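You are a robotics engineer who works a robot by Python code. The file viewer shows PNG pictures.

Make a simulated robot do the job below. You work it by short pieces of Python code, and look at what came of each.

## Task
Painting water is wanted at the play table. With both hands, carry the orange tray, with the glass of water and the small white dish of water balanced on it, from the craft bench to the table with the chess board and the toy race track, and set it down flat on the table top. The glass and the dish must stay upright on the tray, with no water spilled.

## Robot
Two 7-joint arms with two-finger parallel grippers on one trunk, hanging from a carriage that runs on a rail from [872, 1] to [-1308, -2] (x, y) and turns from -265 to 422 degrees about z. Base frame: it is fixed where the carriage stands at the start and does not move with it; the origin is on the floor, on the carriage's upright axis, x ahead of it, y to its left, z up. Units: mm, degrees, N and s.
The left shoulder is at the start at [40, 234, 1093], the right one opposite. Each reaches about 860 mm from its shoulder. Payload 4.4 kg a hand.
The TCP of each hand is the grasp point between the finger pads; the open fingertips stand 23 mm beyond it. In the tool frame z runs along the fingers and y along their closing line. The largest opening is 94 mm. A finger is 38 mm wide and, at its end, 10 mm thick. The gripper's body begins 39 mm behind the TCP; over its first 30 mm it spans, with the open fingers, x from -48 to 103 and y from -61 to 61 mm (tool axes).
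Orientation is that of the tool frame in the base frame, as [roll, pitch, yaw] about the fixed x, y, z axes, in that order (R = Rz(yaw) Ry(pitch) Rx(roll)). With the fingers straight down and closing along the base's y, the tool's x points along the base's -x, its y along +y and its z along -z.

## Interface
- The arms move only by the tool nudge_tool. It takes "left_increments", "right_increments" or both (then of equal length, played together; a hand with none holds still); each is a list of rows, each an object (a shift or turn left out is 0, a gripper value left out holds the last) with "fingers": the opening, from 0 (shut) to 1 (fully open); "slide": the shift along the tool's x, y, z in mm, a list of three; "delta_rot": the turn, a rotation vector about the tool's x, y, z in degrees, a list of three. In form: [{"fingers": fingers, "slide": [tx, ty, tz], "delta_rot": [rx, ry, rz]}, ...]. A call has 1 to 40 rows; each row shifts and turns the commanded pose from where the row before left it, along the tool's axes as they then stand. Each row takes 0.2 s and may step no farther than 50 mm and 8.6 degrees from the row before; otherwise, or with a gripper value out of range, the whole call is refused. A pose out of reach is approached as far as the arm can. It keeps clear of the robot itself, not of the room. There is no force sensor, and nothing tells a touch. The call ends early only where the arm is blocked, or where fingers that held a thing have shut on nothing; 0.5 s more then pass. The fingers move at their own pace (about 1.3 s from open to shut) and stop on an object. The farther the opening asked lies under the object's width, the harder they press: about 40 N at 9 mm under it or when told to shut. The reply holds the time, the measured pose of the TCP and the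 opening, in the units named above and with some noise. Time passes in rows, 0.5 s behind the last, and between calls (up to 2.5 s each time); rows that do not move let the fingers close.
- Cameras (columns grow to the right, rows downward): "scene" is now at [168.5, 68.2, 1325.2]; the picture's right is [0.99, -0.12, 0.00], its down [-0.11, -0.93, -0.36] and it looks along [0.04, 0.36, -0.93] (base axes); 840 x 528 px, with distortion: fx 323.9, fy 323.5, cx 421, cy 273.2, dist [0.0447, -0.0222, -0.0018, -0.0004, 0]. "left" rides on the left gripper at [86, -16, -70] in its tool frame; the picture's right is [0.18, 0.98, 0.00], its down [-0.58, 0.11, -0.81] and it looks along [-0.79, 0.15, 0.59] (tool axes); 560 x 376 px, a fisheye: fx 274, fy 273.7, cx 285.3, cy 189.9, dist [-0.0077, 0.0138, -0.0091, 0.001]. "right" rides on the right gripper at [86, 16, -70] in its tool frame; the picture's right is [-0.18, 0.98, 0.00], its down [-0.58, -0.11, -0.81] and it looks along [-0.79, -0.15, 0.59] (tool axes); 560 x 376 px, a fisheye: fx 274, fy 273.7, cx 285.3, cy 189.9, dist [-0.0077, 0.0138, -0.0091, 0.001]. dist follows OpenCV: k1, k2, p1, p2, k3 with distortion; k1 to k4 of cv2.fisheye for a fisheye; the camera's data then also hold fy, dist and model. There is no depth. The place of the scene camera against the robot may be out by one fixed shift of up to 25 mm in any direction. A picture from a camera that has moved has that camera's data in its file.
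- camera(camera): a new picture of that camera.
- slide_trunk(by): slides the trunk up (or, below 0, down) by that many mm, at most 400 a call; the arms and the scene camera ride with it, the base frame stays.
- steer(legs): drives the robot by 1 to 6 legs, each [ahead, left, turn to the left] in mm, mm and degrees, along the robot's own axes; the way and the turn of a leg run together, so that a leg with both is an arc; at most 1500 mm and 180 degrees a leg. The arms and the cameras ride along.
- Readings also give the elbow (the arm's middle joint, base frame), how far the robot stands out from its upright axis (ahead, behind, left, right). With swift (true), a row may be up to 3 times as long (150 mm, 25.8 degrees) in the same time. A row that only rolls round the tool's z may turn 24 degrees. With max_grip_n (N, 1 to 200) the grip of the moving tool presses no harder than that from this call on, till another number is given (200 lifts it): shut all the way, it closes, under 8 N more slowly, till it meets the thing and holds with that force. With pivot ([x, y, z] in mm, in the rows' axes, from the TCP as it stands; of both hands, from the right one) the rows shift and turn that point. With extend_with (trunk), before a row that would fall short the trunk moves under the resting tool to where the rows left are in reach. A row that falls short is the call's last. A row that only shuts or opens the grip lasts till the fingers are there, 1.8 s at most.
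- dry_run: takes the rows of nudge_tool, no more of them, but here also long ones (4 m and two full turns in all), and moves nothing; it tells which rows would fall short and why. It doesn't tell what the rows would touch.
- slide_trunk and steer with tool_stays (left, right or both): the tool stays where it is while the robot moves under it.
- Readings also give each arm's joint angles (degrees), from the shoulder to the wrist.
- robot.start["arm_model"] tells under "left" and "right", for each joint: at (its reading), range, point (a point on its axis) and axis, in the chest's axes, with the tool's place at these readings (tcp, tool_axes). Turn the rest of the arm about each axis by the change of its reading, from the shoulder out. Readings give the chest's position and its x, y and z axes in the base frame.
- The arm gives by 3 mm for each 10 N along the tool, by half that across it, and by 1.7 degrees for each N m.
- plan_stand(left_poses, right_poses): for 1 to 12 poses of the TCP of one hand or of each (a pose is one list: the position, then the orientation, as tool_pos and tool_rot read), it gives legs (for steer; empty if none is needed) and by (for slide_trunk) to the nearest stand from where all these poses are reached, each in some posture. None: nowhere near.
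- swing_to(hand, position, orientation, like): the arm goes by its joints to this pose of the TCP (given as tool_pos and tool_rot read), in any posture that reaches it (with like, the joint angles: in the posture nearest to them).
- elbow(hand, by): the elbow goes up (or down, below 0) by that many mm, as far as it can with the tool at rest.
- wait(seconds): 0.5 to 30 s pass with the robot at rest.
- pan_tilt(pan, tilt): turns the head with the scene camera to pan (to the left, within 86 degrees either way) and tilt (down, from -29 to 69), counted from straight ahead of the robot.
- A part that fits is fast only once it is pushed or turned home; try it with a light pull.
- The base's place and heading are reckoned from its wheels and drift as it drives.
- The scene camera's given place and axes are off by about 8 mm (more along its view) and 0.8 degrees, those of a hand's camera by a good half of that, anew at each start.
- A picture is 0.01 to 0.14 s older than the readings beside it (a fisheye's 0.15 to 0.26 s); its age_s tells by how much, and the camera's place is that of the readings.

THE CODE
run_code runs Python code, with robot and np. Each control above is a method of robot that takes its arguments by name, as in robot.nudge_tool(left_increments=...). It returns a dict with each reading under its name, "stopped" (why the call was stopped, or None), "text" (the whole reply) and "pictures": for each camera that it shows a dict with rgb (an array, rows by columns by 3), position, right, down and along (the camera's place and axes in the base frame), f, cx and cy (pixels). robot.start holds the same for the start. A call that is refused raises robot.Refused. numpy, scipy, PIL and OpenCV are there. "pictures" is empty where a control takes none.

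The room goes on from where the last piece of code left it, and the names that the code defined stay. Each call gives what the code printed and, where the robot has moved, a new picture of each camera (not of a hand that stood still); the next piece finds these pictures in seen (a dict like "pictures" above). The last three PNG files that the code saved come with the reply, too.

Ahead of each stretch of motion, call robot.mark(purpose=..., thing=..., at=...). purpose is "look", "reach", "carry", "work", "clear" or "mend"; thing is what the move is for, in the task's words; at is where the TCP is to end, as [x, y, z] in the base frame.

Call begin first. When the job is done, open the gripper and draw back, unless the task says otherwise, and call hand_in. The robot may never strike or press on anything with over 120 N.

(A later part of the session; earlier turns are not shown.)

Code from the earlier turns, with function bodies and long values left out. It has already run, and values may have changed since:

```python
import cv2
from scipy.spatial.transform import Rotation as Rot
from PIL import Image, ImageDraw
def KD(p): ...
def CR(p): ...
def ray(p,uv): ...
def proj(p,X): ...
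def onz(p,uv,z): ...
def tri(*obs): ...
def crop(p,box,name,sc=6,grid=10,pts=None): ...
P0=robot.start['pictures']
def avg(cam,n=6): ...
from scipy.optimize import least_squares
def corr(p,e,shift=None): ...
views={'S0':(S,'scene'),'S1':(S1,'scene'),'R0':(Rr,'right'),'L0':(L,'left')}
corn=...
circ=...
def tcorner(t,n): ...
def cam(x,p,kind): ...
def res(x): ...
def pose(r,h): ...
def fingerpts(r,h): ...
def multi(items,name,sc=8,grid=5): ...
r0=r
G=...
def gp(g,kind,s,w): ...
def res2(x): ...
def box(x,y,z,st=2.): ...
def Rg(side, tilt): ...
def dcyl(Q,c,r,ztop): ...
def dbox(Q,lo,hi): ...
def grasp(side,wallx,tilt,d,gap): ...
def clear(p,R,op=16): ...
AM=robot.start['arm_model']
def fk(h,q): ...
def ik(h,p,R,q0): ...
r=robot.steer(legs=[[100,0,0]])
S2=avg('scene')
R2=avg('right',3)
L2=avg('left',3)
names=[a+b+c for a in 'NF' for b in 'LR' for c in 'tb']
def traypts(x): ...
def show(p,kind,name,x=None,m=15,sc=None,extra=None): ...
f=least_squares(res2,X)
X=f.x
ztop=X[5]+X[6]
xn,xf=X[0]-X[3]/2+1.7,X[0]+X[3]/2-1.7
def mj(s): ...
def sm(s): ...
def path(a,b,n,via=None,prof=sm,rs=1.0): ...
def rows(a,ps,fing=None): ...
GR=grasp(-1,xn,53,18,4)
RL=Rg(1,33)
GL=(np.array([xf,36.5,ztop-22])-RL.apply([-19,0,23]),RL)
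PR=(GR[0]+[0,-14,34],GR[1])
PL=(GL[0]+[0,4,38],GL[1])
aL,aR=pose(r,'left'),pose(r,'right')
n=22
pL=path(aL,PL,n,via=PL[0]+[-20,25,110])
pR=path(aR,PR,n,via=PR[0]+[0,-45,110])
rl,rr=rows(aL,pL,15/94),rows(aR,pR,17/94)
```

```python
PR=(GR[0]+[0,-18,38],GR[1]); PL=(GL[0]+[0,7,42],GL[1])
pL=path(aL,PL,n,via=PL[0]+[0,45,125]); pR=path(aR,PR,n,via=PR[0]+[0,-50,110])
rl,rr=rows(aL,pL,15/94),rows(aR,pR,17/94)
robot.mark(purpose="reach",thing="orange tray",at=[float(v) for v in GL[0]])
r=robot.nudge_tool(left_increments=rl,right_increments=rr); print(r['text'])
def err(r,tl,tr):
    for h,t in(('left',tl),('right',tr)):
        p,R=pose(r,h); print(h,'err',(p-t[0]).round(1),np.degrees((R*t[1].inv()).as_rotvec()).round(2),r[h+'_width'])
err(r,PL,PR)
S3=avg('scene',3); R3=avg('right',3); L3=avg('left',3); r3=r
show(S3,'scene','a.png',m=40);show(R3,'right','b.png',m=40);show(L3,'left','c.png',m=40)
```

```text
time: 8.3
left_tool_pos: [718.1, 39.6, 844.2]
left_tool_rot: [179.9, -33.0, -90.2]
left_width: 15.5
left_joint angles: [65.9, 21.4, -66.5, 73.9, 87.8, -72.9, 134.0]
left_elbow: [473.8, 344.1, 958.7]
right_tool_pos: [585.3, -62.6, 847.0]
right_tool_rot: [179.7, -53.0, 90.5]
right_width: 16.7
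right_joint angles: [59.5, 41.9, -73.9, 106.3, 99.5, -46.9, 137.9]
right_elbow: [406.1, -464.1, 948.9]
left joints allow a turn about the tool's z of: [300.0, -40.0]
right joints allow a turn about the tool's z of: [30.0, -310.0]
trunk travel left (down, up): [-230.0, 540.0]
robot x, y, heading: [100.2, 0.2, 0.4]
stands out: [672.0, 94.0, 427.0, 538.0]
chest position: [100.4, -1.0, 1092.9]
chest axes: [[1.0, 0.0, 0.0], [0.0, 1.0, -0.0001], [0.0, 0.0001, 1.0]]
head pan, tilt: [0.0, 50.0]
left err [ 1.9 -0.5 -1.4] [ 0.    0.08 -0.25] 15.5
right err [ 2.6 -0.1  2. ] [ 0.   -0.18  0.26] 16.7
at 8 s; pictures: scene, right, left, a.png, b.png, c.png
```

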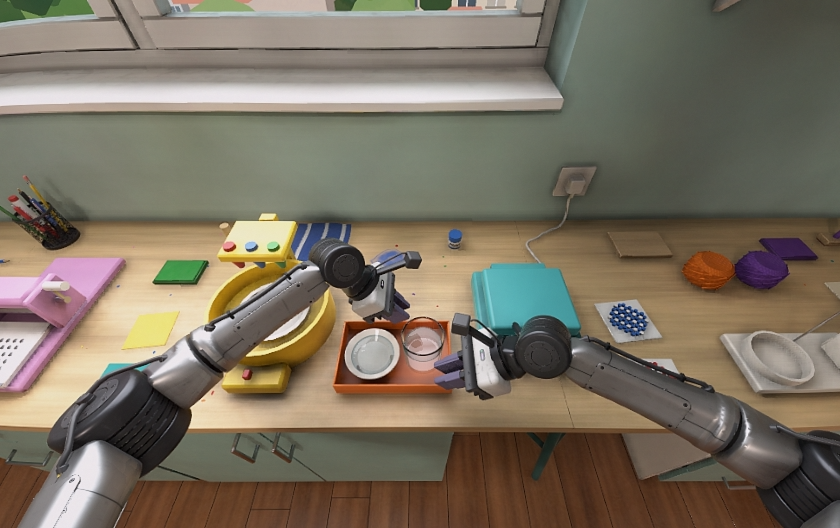

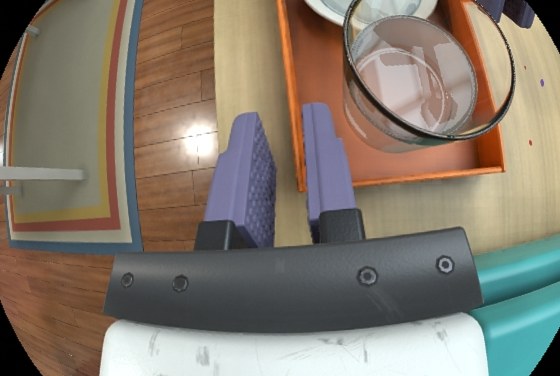

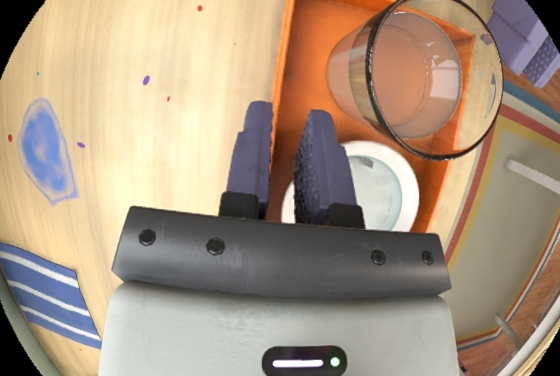

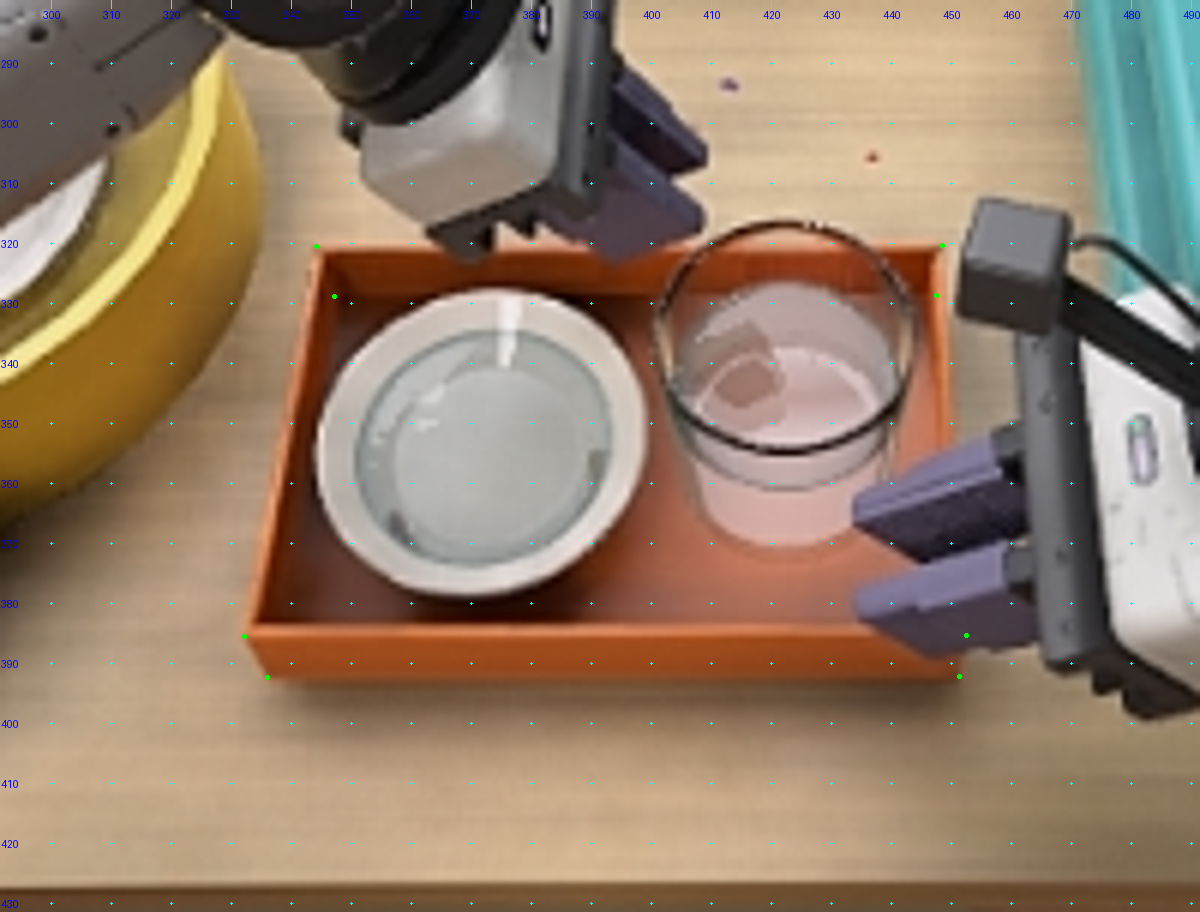

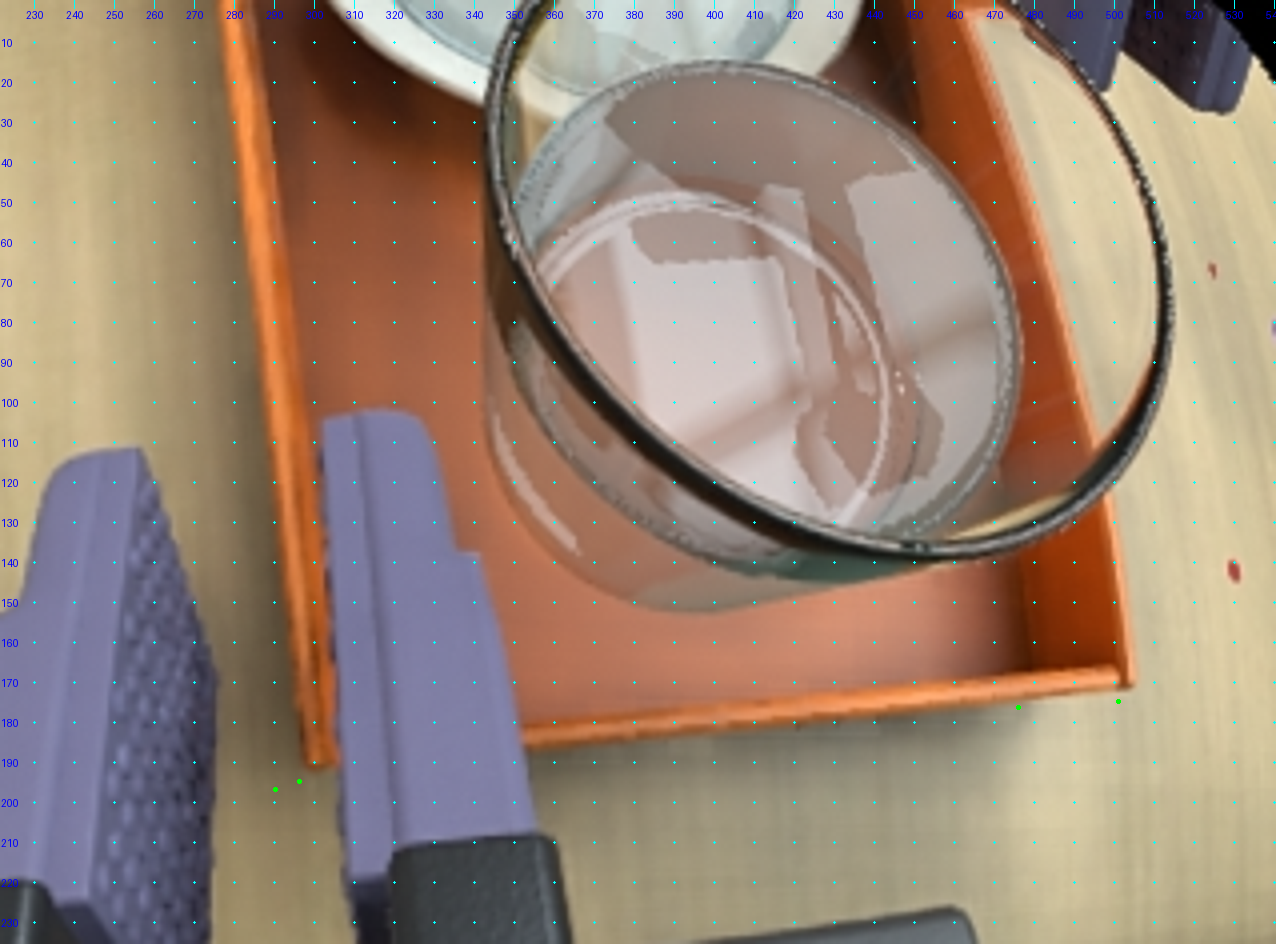

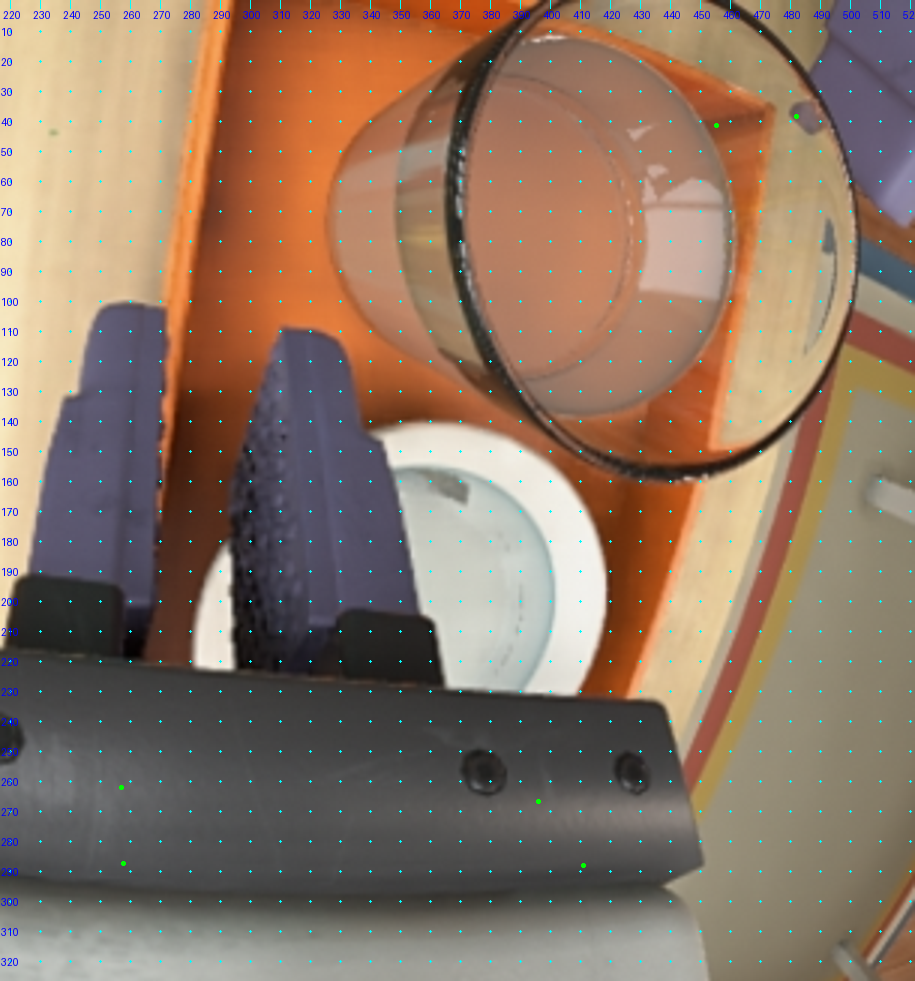

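```python
views.update(R3=(R3,'right'),L3=(L3,'left'),S3=(S3,'scene'))
corn['R3']={'NRt':(297.5,192),'FRt':(505,171.5)}; corn['L3']={'NRt':(476,34.5)}
corn['S3']={k:corn['S2'][k] for k in('NLt','FLt','FRt','NLb','NRb')}
circ['glass'].update(R3=[(344.5,35),(358,75),(400,122),(452,136.5),(490,124),(512.3,75),(500,27)],L3=[(368,70),(380,120),(410,150),(440,156.5),(480,141),(502,85),(490,33),(380,22)])
circ['dish'].update(R3=[(304,0),(320,14),(341,25),(437,2)],L3=[(281,215),(292,180),(362,140),(400,154),(418.5,197),(408,231)])
lines=[('R3','N',[(276.5,2),(283.3,70),(289.7,130)]),('R3','F',[(464,2),(483,60),(495,108)]),('L3','F',[(286,2),(277.5,60),(273,98)]),('L3','N',[(452,162),(441,198),(427,231)])]
G3=[('R3','right','tn',-1,(256.7,111)),('R3','right','tf',-1,(275.5,168)),('R3','right','tn',1,(301.7,104)),('L3','left','tn',-1,(272,102)),('L3','left','tn',1,(310.5,108.5)),('L3','left','tf',1,(293,162))]
vk=list(views)
def cams(x):
    C={}
    for i,k in enumerate(vk):
        e=x[43+6*i:49+6*i]; C[k]=corr(cam(x,*views[k]),np.r_[0,0,0,e[3:]],e[:3])
    return C
def res3(x):
    out=[]; C=cams(x); g=x[36:43]
    for k,c in corn.items():
        for n_,uv in c.items(): out+=list((proj(C[k],tcorner(x[:7],n_))[0]-uv)/0.5)
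    for nm,i in (('dish',7),('glass',11)):
        c=x[i:i+4]
        for k,pts in circ[nm].items():
            for uv in pts: out.append((np.linalg.norm(onz(C[k],uv,c[2])[:2]-c[:2])-c[3])/0.7)
    for k,w,pts in lines:
        a,b=tcorner(x[:7],w+'Lt'),tcorner(x[:7],w+'Rt'); u=(b-a)/np.linalg.norm(b-a)
        for uv in pts: out.append(np.cross(u,onz(C[k],uv,a[2])-a)[2]/.6)
    for GG,rr_ in((G,r0),(G3,r3)):
        for v,h,k,s,uv in GG:
            p,R=pose(rr_,h); out+=list((proj(cam(x,*views[v]),p+R.apply(gp(g,k,s,rr_[h+'_width']/2)))[0]-uv)/1.0)
    out+=[(g[0]-19)/1,(g[1]-23)/.5,g[6]/.5]
    out+=list(x[15:21]/[4,4,7,.5,.5,.5])+list(x[21:24]/12)+list(x[24:30]/[2.5,2.5,4,.3,.3,.3])+list(x[30:36]/[2.5,2.5,4,.3,.3,.3])
    out+=list(x[43:]/np.tile([1,1,1,.15,.15,.15],len(vk)))
    return np.array(out)
f=least_squares(res3,np.r_[X[:43],np.zeros(6*len(vk))],max_nfev=12); X=f.x
print(X[:7],X[7:15],f.cost,np.abs(f.fun).max()); print(X[15:24],X[24:30],X[30:36],X[36:43])
for i,k in enumerate(vk): print(k,X[43+6*i:49+6*i])
for h,p in(('left',L3),('right',R3)):
    a,R=pose(r3,h); print(R.inv().apply(p['position']-a))
C=cams(X); print('wall thickness',onz(C['R3'],(282,2),X[5]+X[6])-onz(C['R3'],(276.5,2),X[5]+X[6]))
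```

```text
[653.27  40.29   0.02 139.1  219.57 758.66  33.87] [653.03  85.42 787.2   54.79 653.52 -14.79 853.7   39.08] 95.81319405218305 2.7497223576727663
[  2.04   2.03 -11.01   0.28  -0.25   0.02   4.28 -11.89  18.28] [-0.18  3.17 -3.97 -0.07 -0.15 -0.03] [-0.61 -1.27  5.74 -0.1   0.01 -0.39] [ 18.25  22.57 -28.79  26.26  46.47 -39.88   0.52]
S0 [-0.09 -0.04 -0.47  0.05 -0.04  0.08]
S1 [ 0.3  -0.04  0.45  0.04  0.02 -0.04]
R0 [-0.31 -0.58 -0.13  0.06 -0.08  0.01]
L0 [-0.23  0.2   0.11  0.05  0.    0.11]
S2 [ 0.41 -0.05 -0.11  0.05  0.02 -0.05]
R2 [ 0.87  0.57  0.29 -0.02  0.02 -0.01]
L2 [ 0.63  0.92  0.57 -0.06  0.08  0.03]
R3 [-0.48 -1.69 -0.64 -0.08  0.05 -0.04]
L3 [-1.18  0.75  0.02 -0.22 -0.03 -0.01]
S3 [ 0.07 -0.04 -0.08  0.01 -0.   -0.05]
[ 86.27 -15.39 -71.46]
[ 85.6   16.83 -68.6 ]
wall thickness [ 3.76 -0.85  0.  ]
at 8 s; pictures: none, as the robot has not moved
```

```python
def mount(h):
    ps=[(P0[h],r0),({'left':L3,'right':R3}[h],r3)]
    Rm=Rot.from_matrix([pose(rr_,h)[1].inv().as_matrix()@CR(p) for p,rr_ in ps]).mean()
    q=dict(P0[h]); q['position']=np.array([86,-16 if h=='left' else 16,-70.]); q['right'],q['down'],q['along']=Rm.as_matrix().T; return q
MT={h:mount(h) for h in('left','right')}
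def handfrom(x,c,h):
    m=cam(x,MT[h],h); R=Rot.from_matrix(CR(c)@CR(m).T); return c['position']-R.apply(m['position']),R
def res3(x):
    out=[]; C=cams(x); g=x[36:43]
    for k,c in corn.items():
        for n_,uv in c.items(): out+=list((proj(C[k],tcorner(x[:7],n_))[0]-uv)/0.5)
    for nm,i in (('dish',7),('glass',11)):
        c=x[i:i+4]
        for k,pts in circ[nm].items():
            for uv in pts: out.append((np.linalg.norm(onz(C[k],uv,c[2])[:2]-c[:2])-c[3])/0.7)
    for k,w,pts in lines:
        a,b=tcorner(x[:7],w+'Lt'),tcorner(x[:7],w+'Rt'); u=(b-a)/np.linalg.norm(b-a)
        for uv in pts: out.append(np.cross(u,onz(C[k],uv,a[2])-a)[2]/.6)
    for GG,rr_ in((G,r0),(G3,r3)):
        for v,h,k,s,uv in GG:
            q=np.array(gp(g,k,s,rr_[h+'_width']/2))
            if v[0]=='S':
                p,R=pose(rr_,h); out+=list((proj(C[v],p+R.apply(q))[0]-uv)/1.2)
            else: out+=list((proj(cam(x,MT[h],h),q)[0]-uv)/1.0)
    out+=[(g[0]-19)/1,(g[1]-23)/.5,g[6]/.5]
    out+=list(x[15:21]/[4,4,7,.5,.5,.5])+list(x[21:24]/12)+list(x[24:30]/[2.5,2.5,4,.3,.3,.3])+list(x[30:36]/[2.5,2.5,4,.3,.3,.3])
    out+=list(x[43:]/np.tile([1,1,1,.15,.15,.15],len(vk)))
    return np.array(out)
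f=least_squares(res3,X,max_nfev=12); X=f.x; C=cams(X)
print(X[:7],X[7:15],f.cost,np.abs(f.fun).max()); print(X[15:24],X[24:30],X[30:36],X[36:43])
hL,hR=handfrom(X,C['L3'],'left'),handfrom(X,C['R3'],'right')
for a in(hL,hR): print(a[0],a[1].as_euler('xyz',degrees=True))
ztop=X[5]+X[6]; xn,xf=X[0]-X[3]/2+1.8,X[0]+X[3]/2-1.8
GR=grasp(-1,xn,53,18.5,3.5); GL=(np.array([xf,X[8]-48.5,ztop-22])-RL.apply([-19,0,23]),RL)
print(GR[0],GR[0]-hR[0],{k:round(float(v),1) for k,v in clear(*GR,17).items()});print(GL[0],GL[0]-hL[0],{k:round(float(v),1) for k,v in clear(*GL,15.5).items()})
```

```text
[653.08  40.54  -0.06 138.88 219.35 758.83  33.85] [652.88  85.59 787.47  54.74 653.27 -14.63 853.75  39.02] 66.93334797681442 2.374594530996319
[  2.43   2.12 -11.04   0.35  -0.28   0.08   4.59 -11.83  17.34] [ 0.84  2.84 -3.89 -0.2  -0.21 -0.01] [-0.66 -1.14  6.38  0.05  0.   -0.29] [ 18.19  22.61 -28.6   25.89  46.72 -39.57   0.58]
[716.9   41.44 845.73] [179.94 -32.85 -90.27]
[585.64 -63.24 845.54] [179.61 -52.99  90.68]
[585.44 -44.52 803.2 ] [ -0.2   18.71 -42.34] {'f_dish': 59.1, 'f_glass': 9.9, 'b_glass': 9.4, 'b_spin': 241.4, 'b_press': 24.1}
[720.73  33.68 800.32] [  3.83  -7.76 -45.41] {'f_dish': 4.0, 'f_glass': 14.5, 'b_glass': 11.2, 'b_spin': 61.1, 'b_press': 130.4}
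at 8 s; pictures: none, as the robot has not moved
```

```python
robot.mark(purpose="reach",thing="orange tray",at=[float(v) for v in GL[0]])
n=8
pL=path(hL,GL,n,via=GL[0]+[0,2,25],rs=.6); pR=path(hR,GR,n,via=GR[0]+[0,-5,22],rs=.6)
r=robot.nudge_tool(left_increments=rows(hL,pL),right_increments=rows(hR,pR)); print(r['text']); err(r,GL,GR)
S4=avg('scene',3); R4=avg('right',3); L4=avg('left',3); r4=r
def camat(h,ps,p):
    m=cam(X,MT[h],h); q=dict(p); q['position']=ps[0]+ps[1].apply(m['position']); q['right'],q['down'],q['along']=(ps[1].as_matrix()@CR(m)).T; return q
def modelpts(x=None):
    x=X if x is None else x
    P=[]
    for a,b in(('NLt','NRt'),('NRt','FRt'),('FRt','FLt'),('FLt','NLt')): P+=list(np.linspace(tcorner(x[:7],a),tcorner(x[:7],b),15))
    t=np.linspace(0,2*np.pi,30)
    for i in(7,11): P+=list(x[i:i+3]+x[i+3]*np.c_[np.cos(t),np.sin(t),0*t])
    return np.array(P)
crop(R4,(180,0,560,290),'a.png',sc=3,grid=20,pts=proj(camat('right',GR,R4),modelpts()))
crop(L4,(180,0,560,290),'b.png',sc=3,grid=20,pts=proj(camat('left',GL,L4),modelpts()))
show(S4,'scene','c.png',m=30)
```

```text
time: 10.3
left_tool_pos: [721.7, 32.6, 799.5]
left_tool_rot: [179.9, -33.0, -89.7]
left_width: 15.5
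left_joint angles: [63.3, 19.2, -68.4, 69.0, 86.8, -68.9, 130.6]
left_elbow: [469.1, 329.7, 942.0]
right_tool_pos: [585.0, -44.2, 803.4]
right_tool_rot: [179.7, -53.0, 90.0]
right_width: 16.7
right_joint angles: [56.0, 38.5, -75.6, 102.6, 96.2, -43.9, 136.4]
right_elbow: [404.5, -443.9, 931.1]
left joints allow a turn about the tool's z of: [300.0, -40.0]
right joints allow a turn about the tool's z of: [80.0, -310.0]
trunk travel left (down, up): [-230.0, 540.0]
robot x, y, heading: [100.2, 0.2, 0.4]
stands out: [675.0, 94.0, 413.0, 519.0]
chest position: [99.3, -0.8, 1093.4]
chest axes: [[1.0, 0.0, -0.0001], [0.0, 1.0, 0.0], [0.0001, 0.0, 1.0]]
head pan, tilt: [0.0, 50.0]
left err [ 1.  -1.1 -0.8] [-0.    0.08  0.25] 15.5
right err [-0.4  0.3  0.2] [ 0.   -0.18 -0.24] 16.7
at 10 s; pictures: scene, right, left, a.png, b.png, c.png
```

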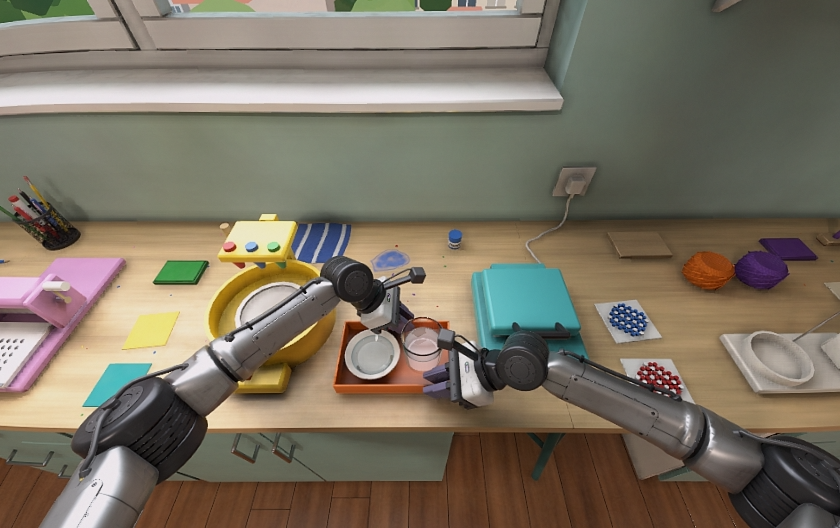

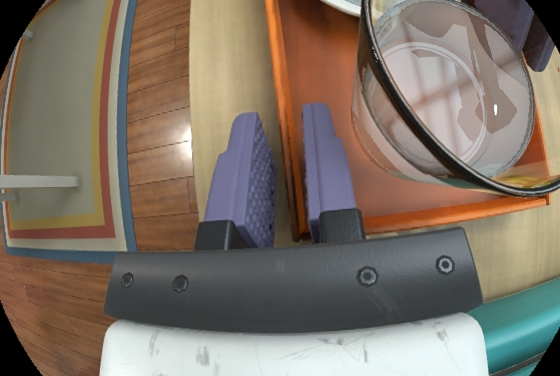

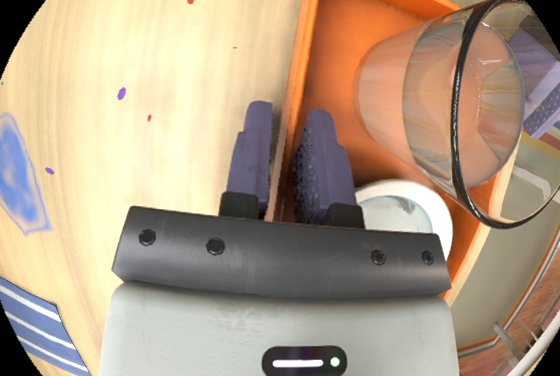

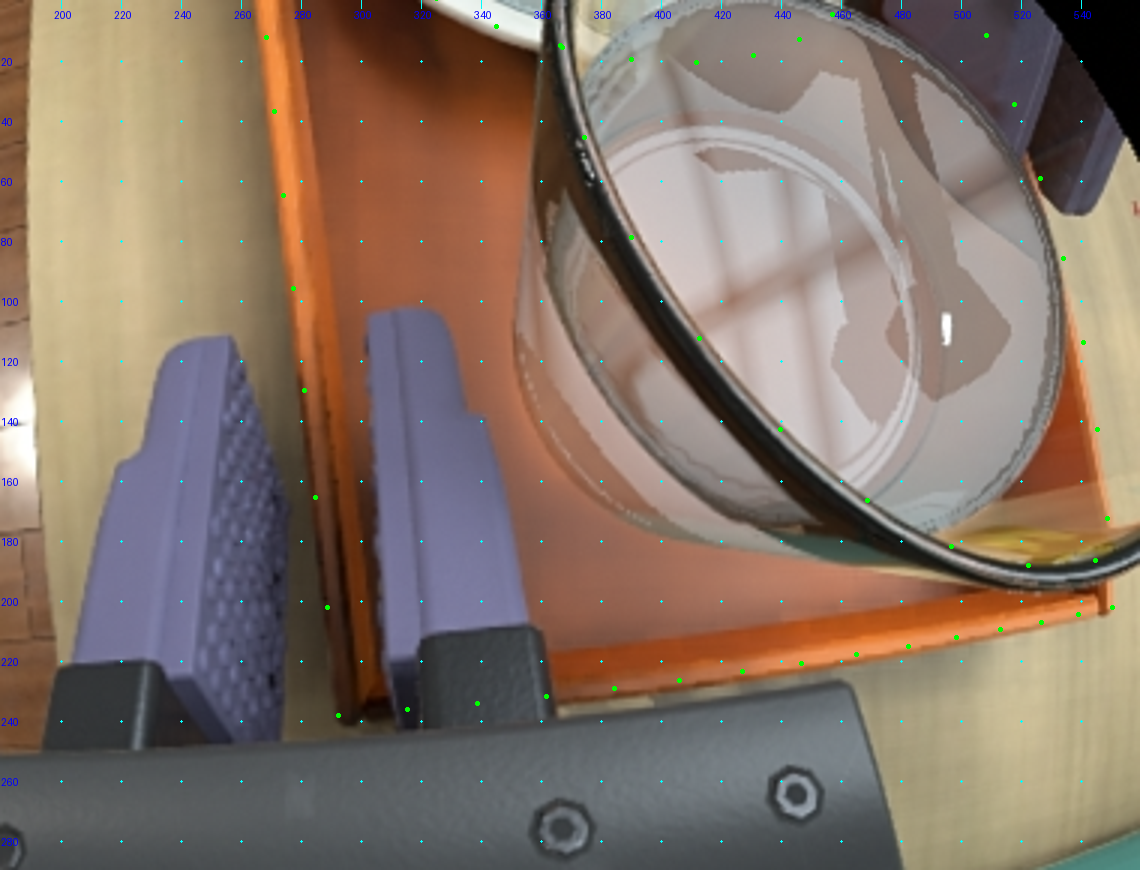

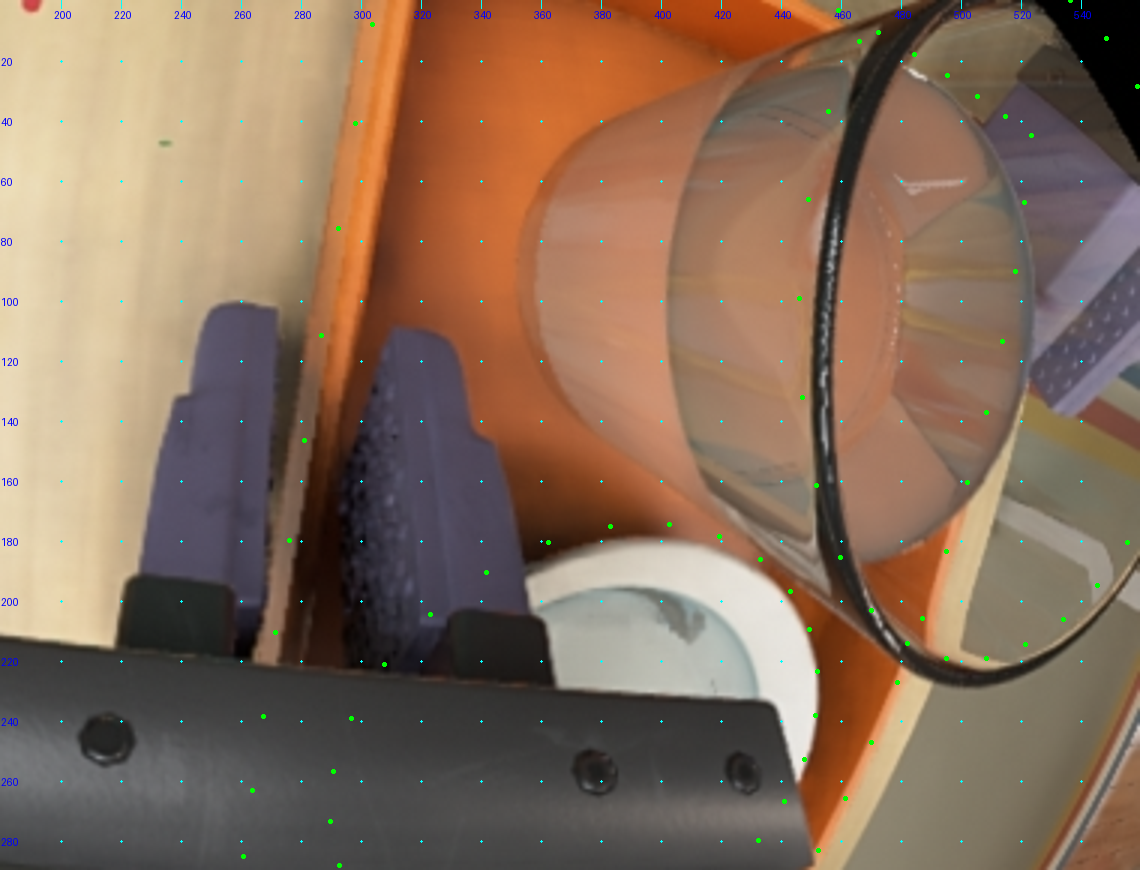

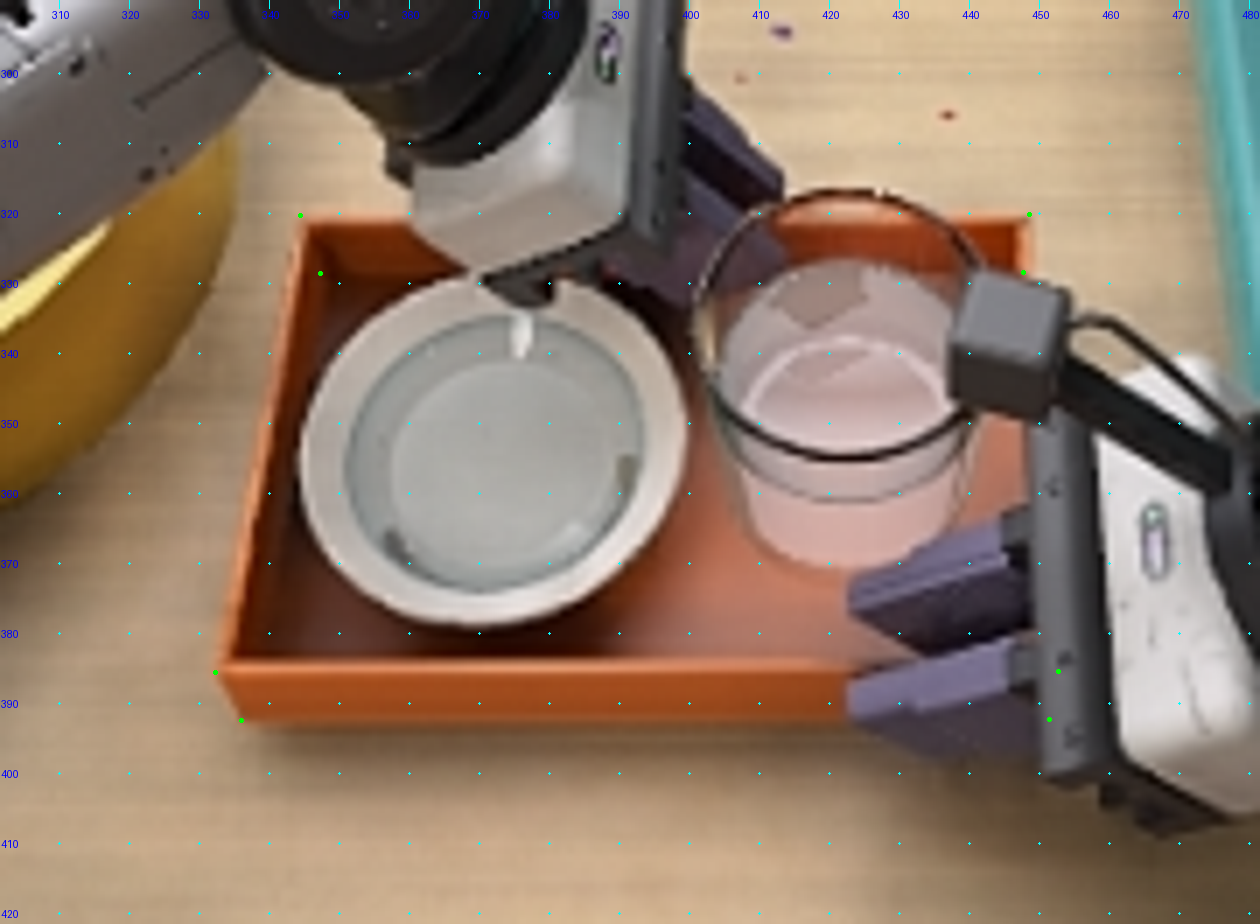

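```python
r=robot.nudge_tool(left_increments=[{'fingers':0}],right_increments=[{'fingers':0}]); print(r['text']); err(r,GL,GR)
S5=avg('scene',3); R5=avg('right',3); L5=avg('left',3); r5=r
crop(R5,(180,0,560,290),'a.png',sc=3,grid=20,pts=proj(camat('right',GR,R4),modelpts()))
crop(L5,(180,0,560,290),'b.png',sc=3,grid=20,pts=proj(camat('left',GL,L4),modelpts()))
show(S5,'scene','c.png',m=30)
```

```text
time: 11.3
left_tool_pos: [721.4, 32.4, 799.5]
left_tool_rot: [179.9, -33.0, -89.8]
left_width: 3.4
left_joint angles: [63.3, 19.2, -68.4, 69.1, 86.8, -69.0, 130.5]
left_elbow: [469.1, 329.7, 942.0]
right_tool_pos: [585.3, -44.0, 803.4]
right_tool_rot: [-179.9, -53.0, 89.8]
right_width: 3.5
right_joint angles: [56.0, 38.4, -75.6, 102.4, 96.5, -44.1, 136.2]
right_elbow: [403.0, -442.0, 924.3]
left joints allow a turn about the tool's z of: [300.0, -40.0]
right joints allow a turn about the tool's z of: [80.0, -310.0]
trunk travel left (down, up): [-230.0, 540.0]
robot x, y, heading: [100.2, 0.2, 0.4]
stands out: [675.0, 94.0, 413.0, 518.0]
chest position: [99.4, -0.7, 1093.5]
chest axes: [[1.0, 0.0, 0.0], [0.0, 1.0, 0.0], [0.0, 0.0, 1.0]]
head pan, tilt: [0.0, 50.0]
left err [ 0.7 -1.3 -0.8] [-0.    0.08  0.15] 3.4
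right err [-0.1  0.5  0.2] [ 0.    0.06 -0.12] 3.5
at 12 s; pictures: scene, right, left, a.png, b.png, c.png
```

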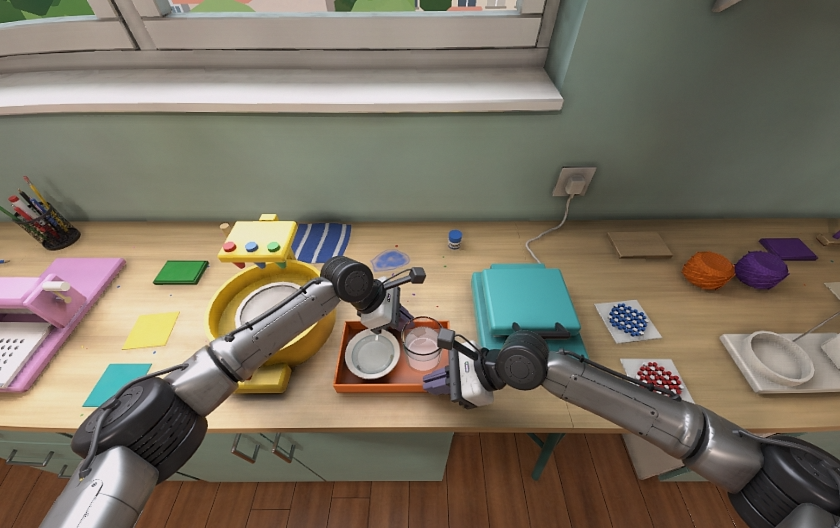

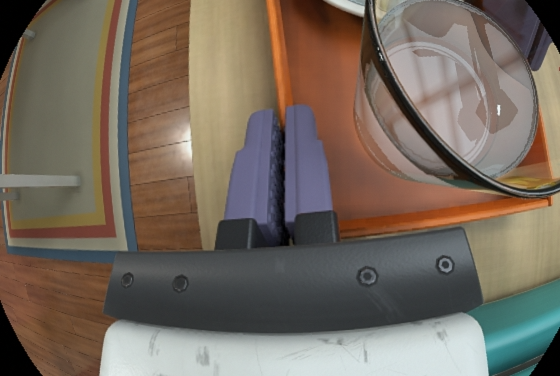

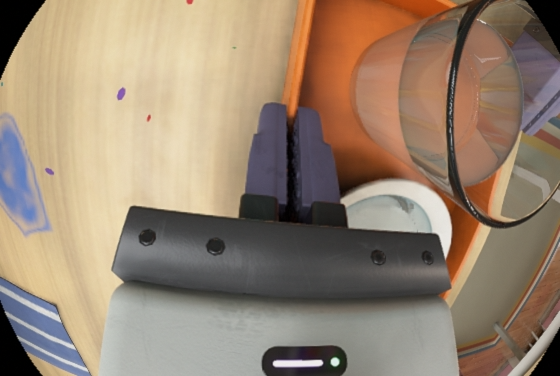

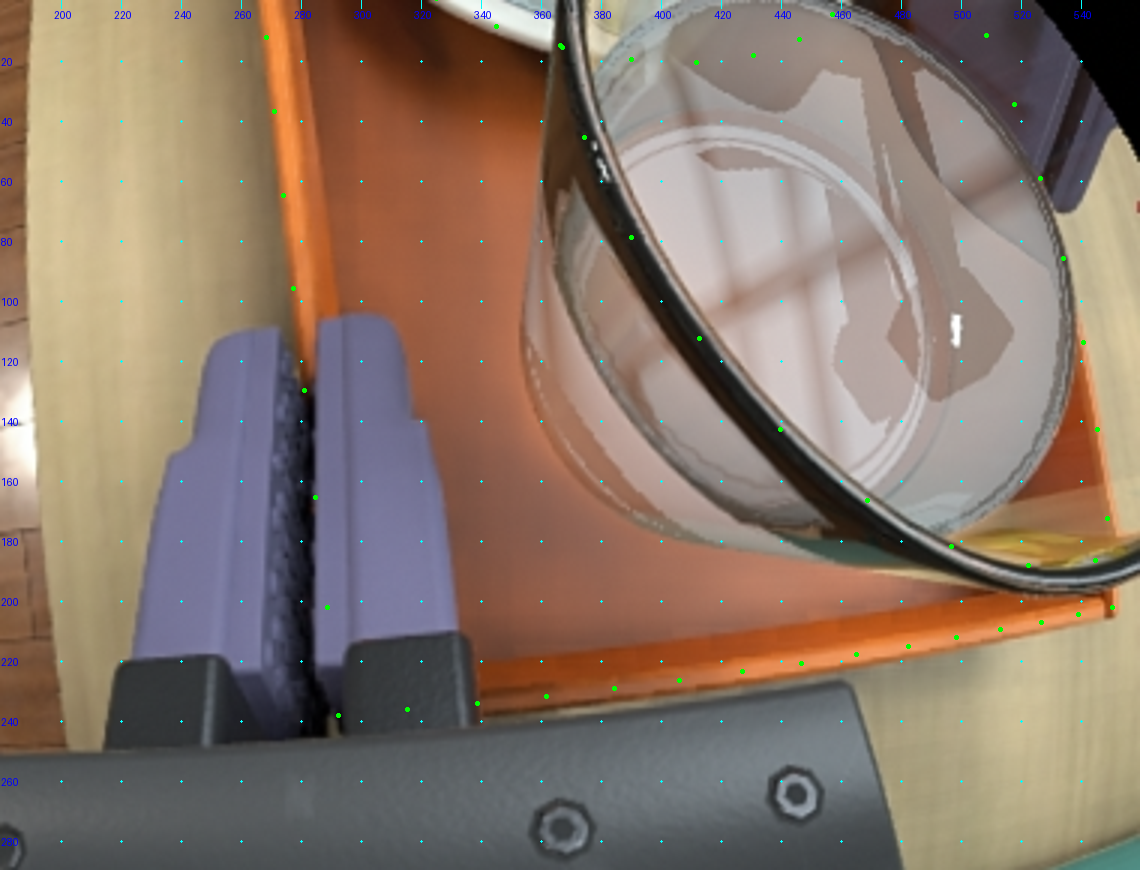

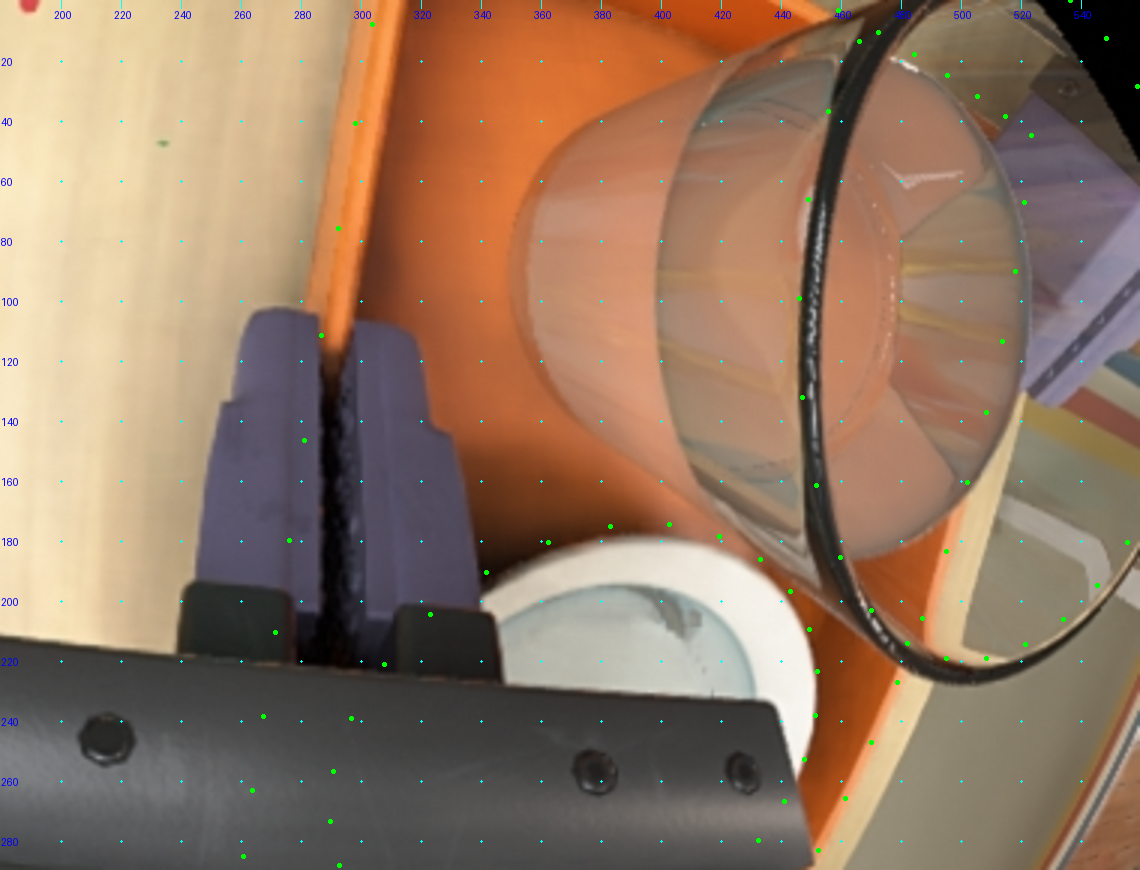

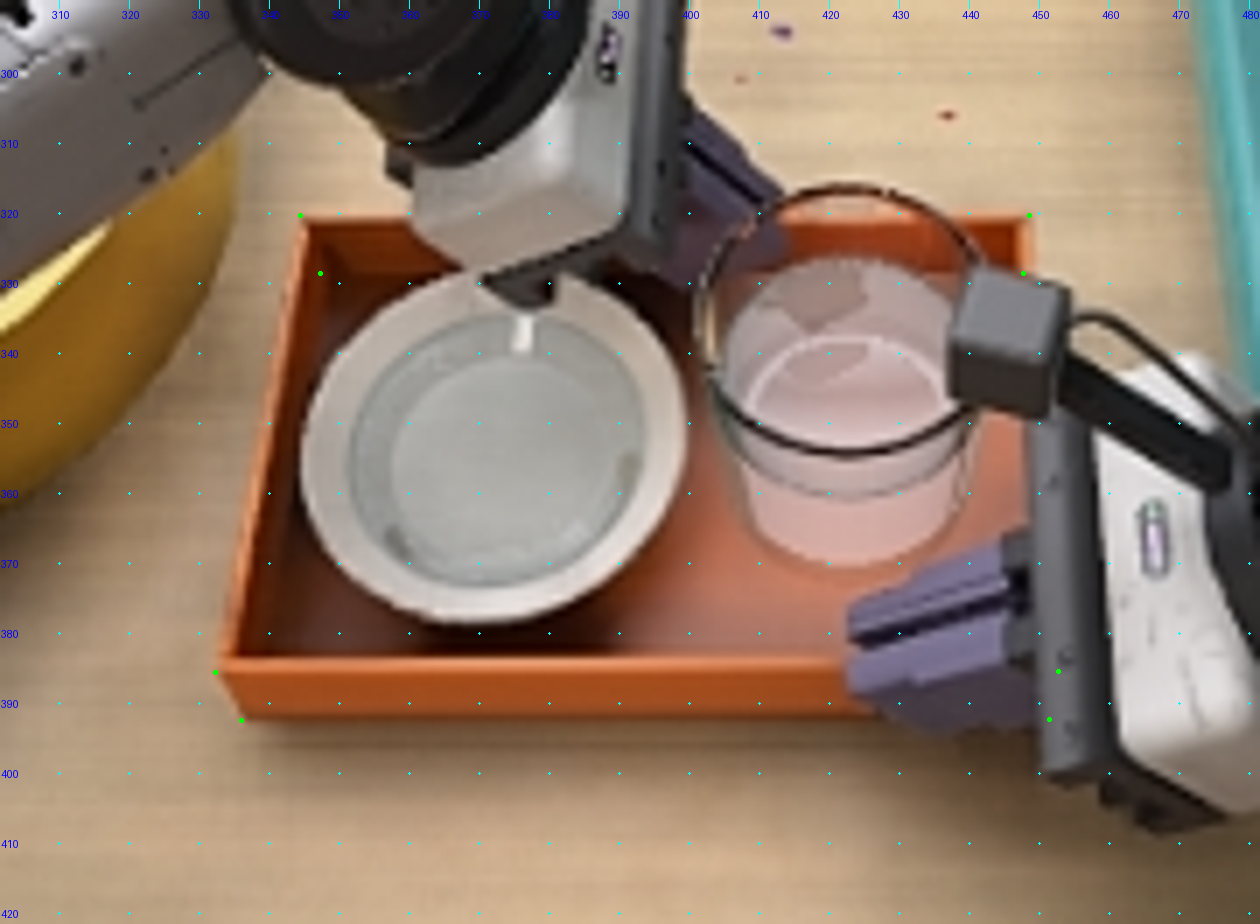

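```python
cL,cR=GL,GR
def both(d,n,via=None,rot=None,prof=mj):
    # rigid move of both hands about the midpoint of the grips
    mid=(cL[0]+cR[0])/2; I=Rot.identity(); Q=I if rot is None else Rot.from_rotvec(np.radians(rot))
    ps=path((mid,I),(mid+np.array(d,float),Q),n,via=None if via is None else mid+np.array(via,float),prof=prof)
    a=[(p+R.apply(cL[0]-mid),R*cL[1]) for p,R in ps]; b=[(p+R.apply(cR[0]-mid),R*cR[1]) for p,R in ps]
    return dict(left_increments=rows(cL,a),right_increments=rows(cR,b)),a[-1],b[-1]
k,_,_=both([-110,0,150],14,via=[0,0,130]); print(robot.dry_run(**k)['text'])
robot.mark(purpose="carry",thing="orange tray with the glass and the dish",at=[611,34,950])
k,eL,eR=both([0,0,25],7,prof=sm)
r=robot.nudge_tool(**k); cL,cR=eL,eR; print(r['stopped']); err(r,cL,cR)
def diffpic(a,b):
    g=lambda p:cv2.equalizeHist(cv2.cvtColor(p['rgb'],cv2.COLOR_RGB2GRAY))
    return np.dstack([g(a),g(b),g(b)])[0:290,180:560]
def check():
    global Rn,Ln,Sn
    Rn,Ln,Sn=avg('right',2),avg('left',2),avg('scene',2)
    im=Image.fromarray(np.hstack([diffpic(R5,Rn),diffpic(L5,Ln)])); im.resize((im.width*2,im.height*2),Image.BICUBIC).save('a.png')
check()
x=X.copy(); x[5]+=25; show(Sn,'scene','c.png',x=x,m=30)
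```

```text
every row is in reach
None
left err [-0.8 -1.1 -1.1] [-0.2   0.08  0.15] 3.4
right err [ 0.1  1.3 -1.1] [-0.1   0.12 -0.14] 3.6
at 14 s; pictures: scene, right, left, a.png, c.png
```

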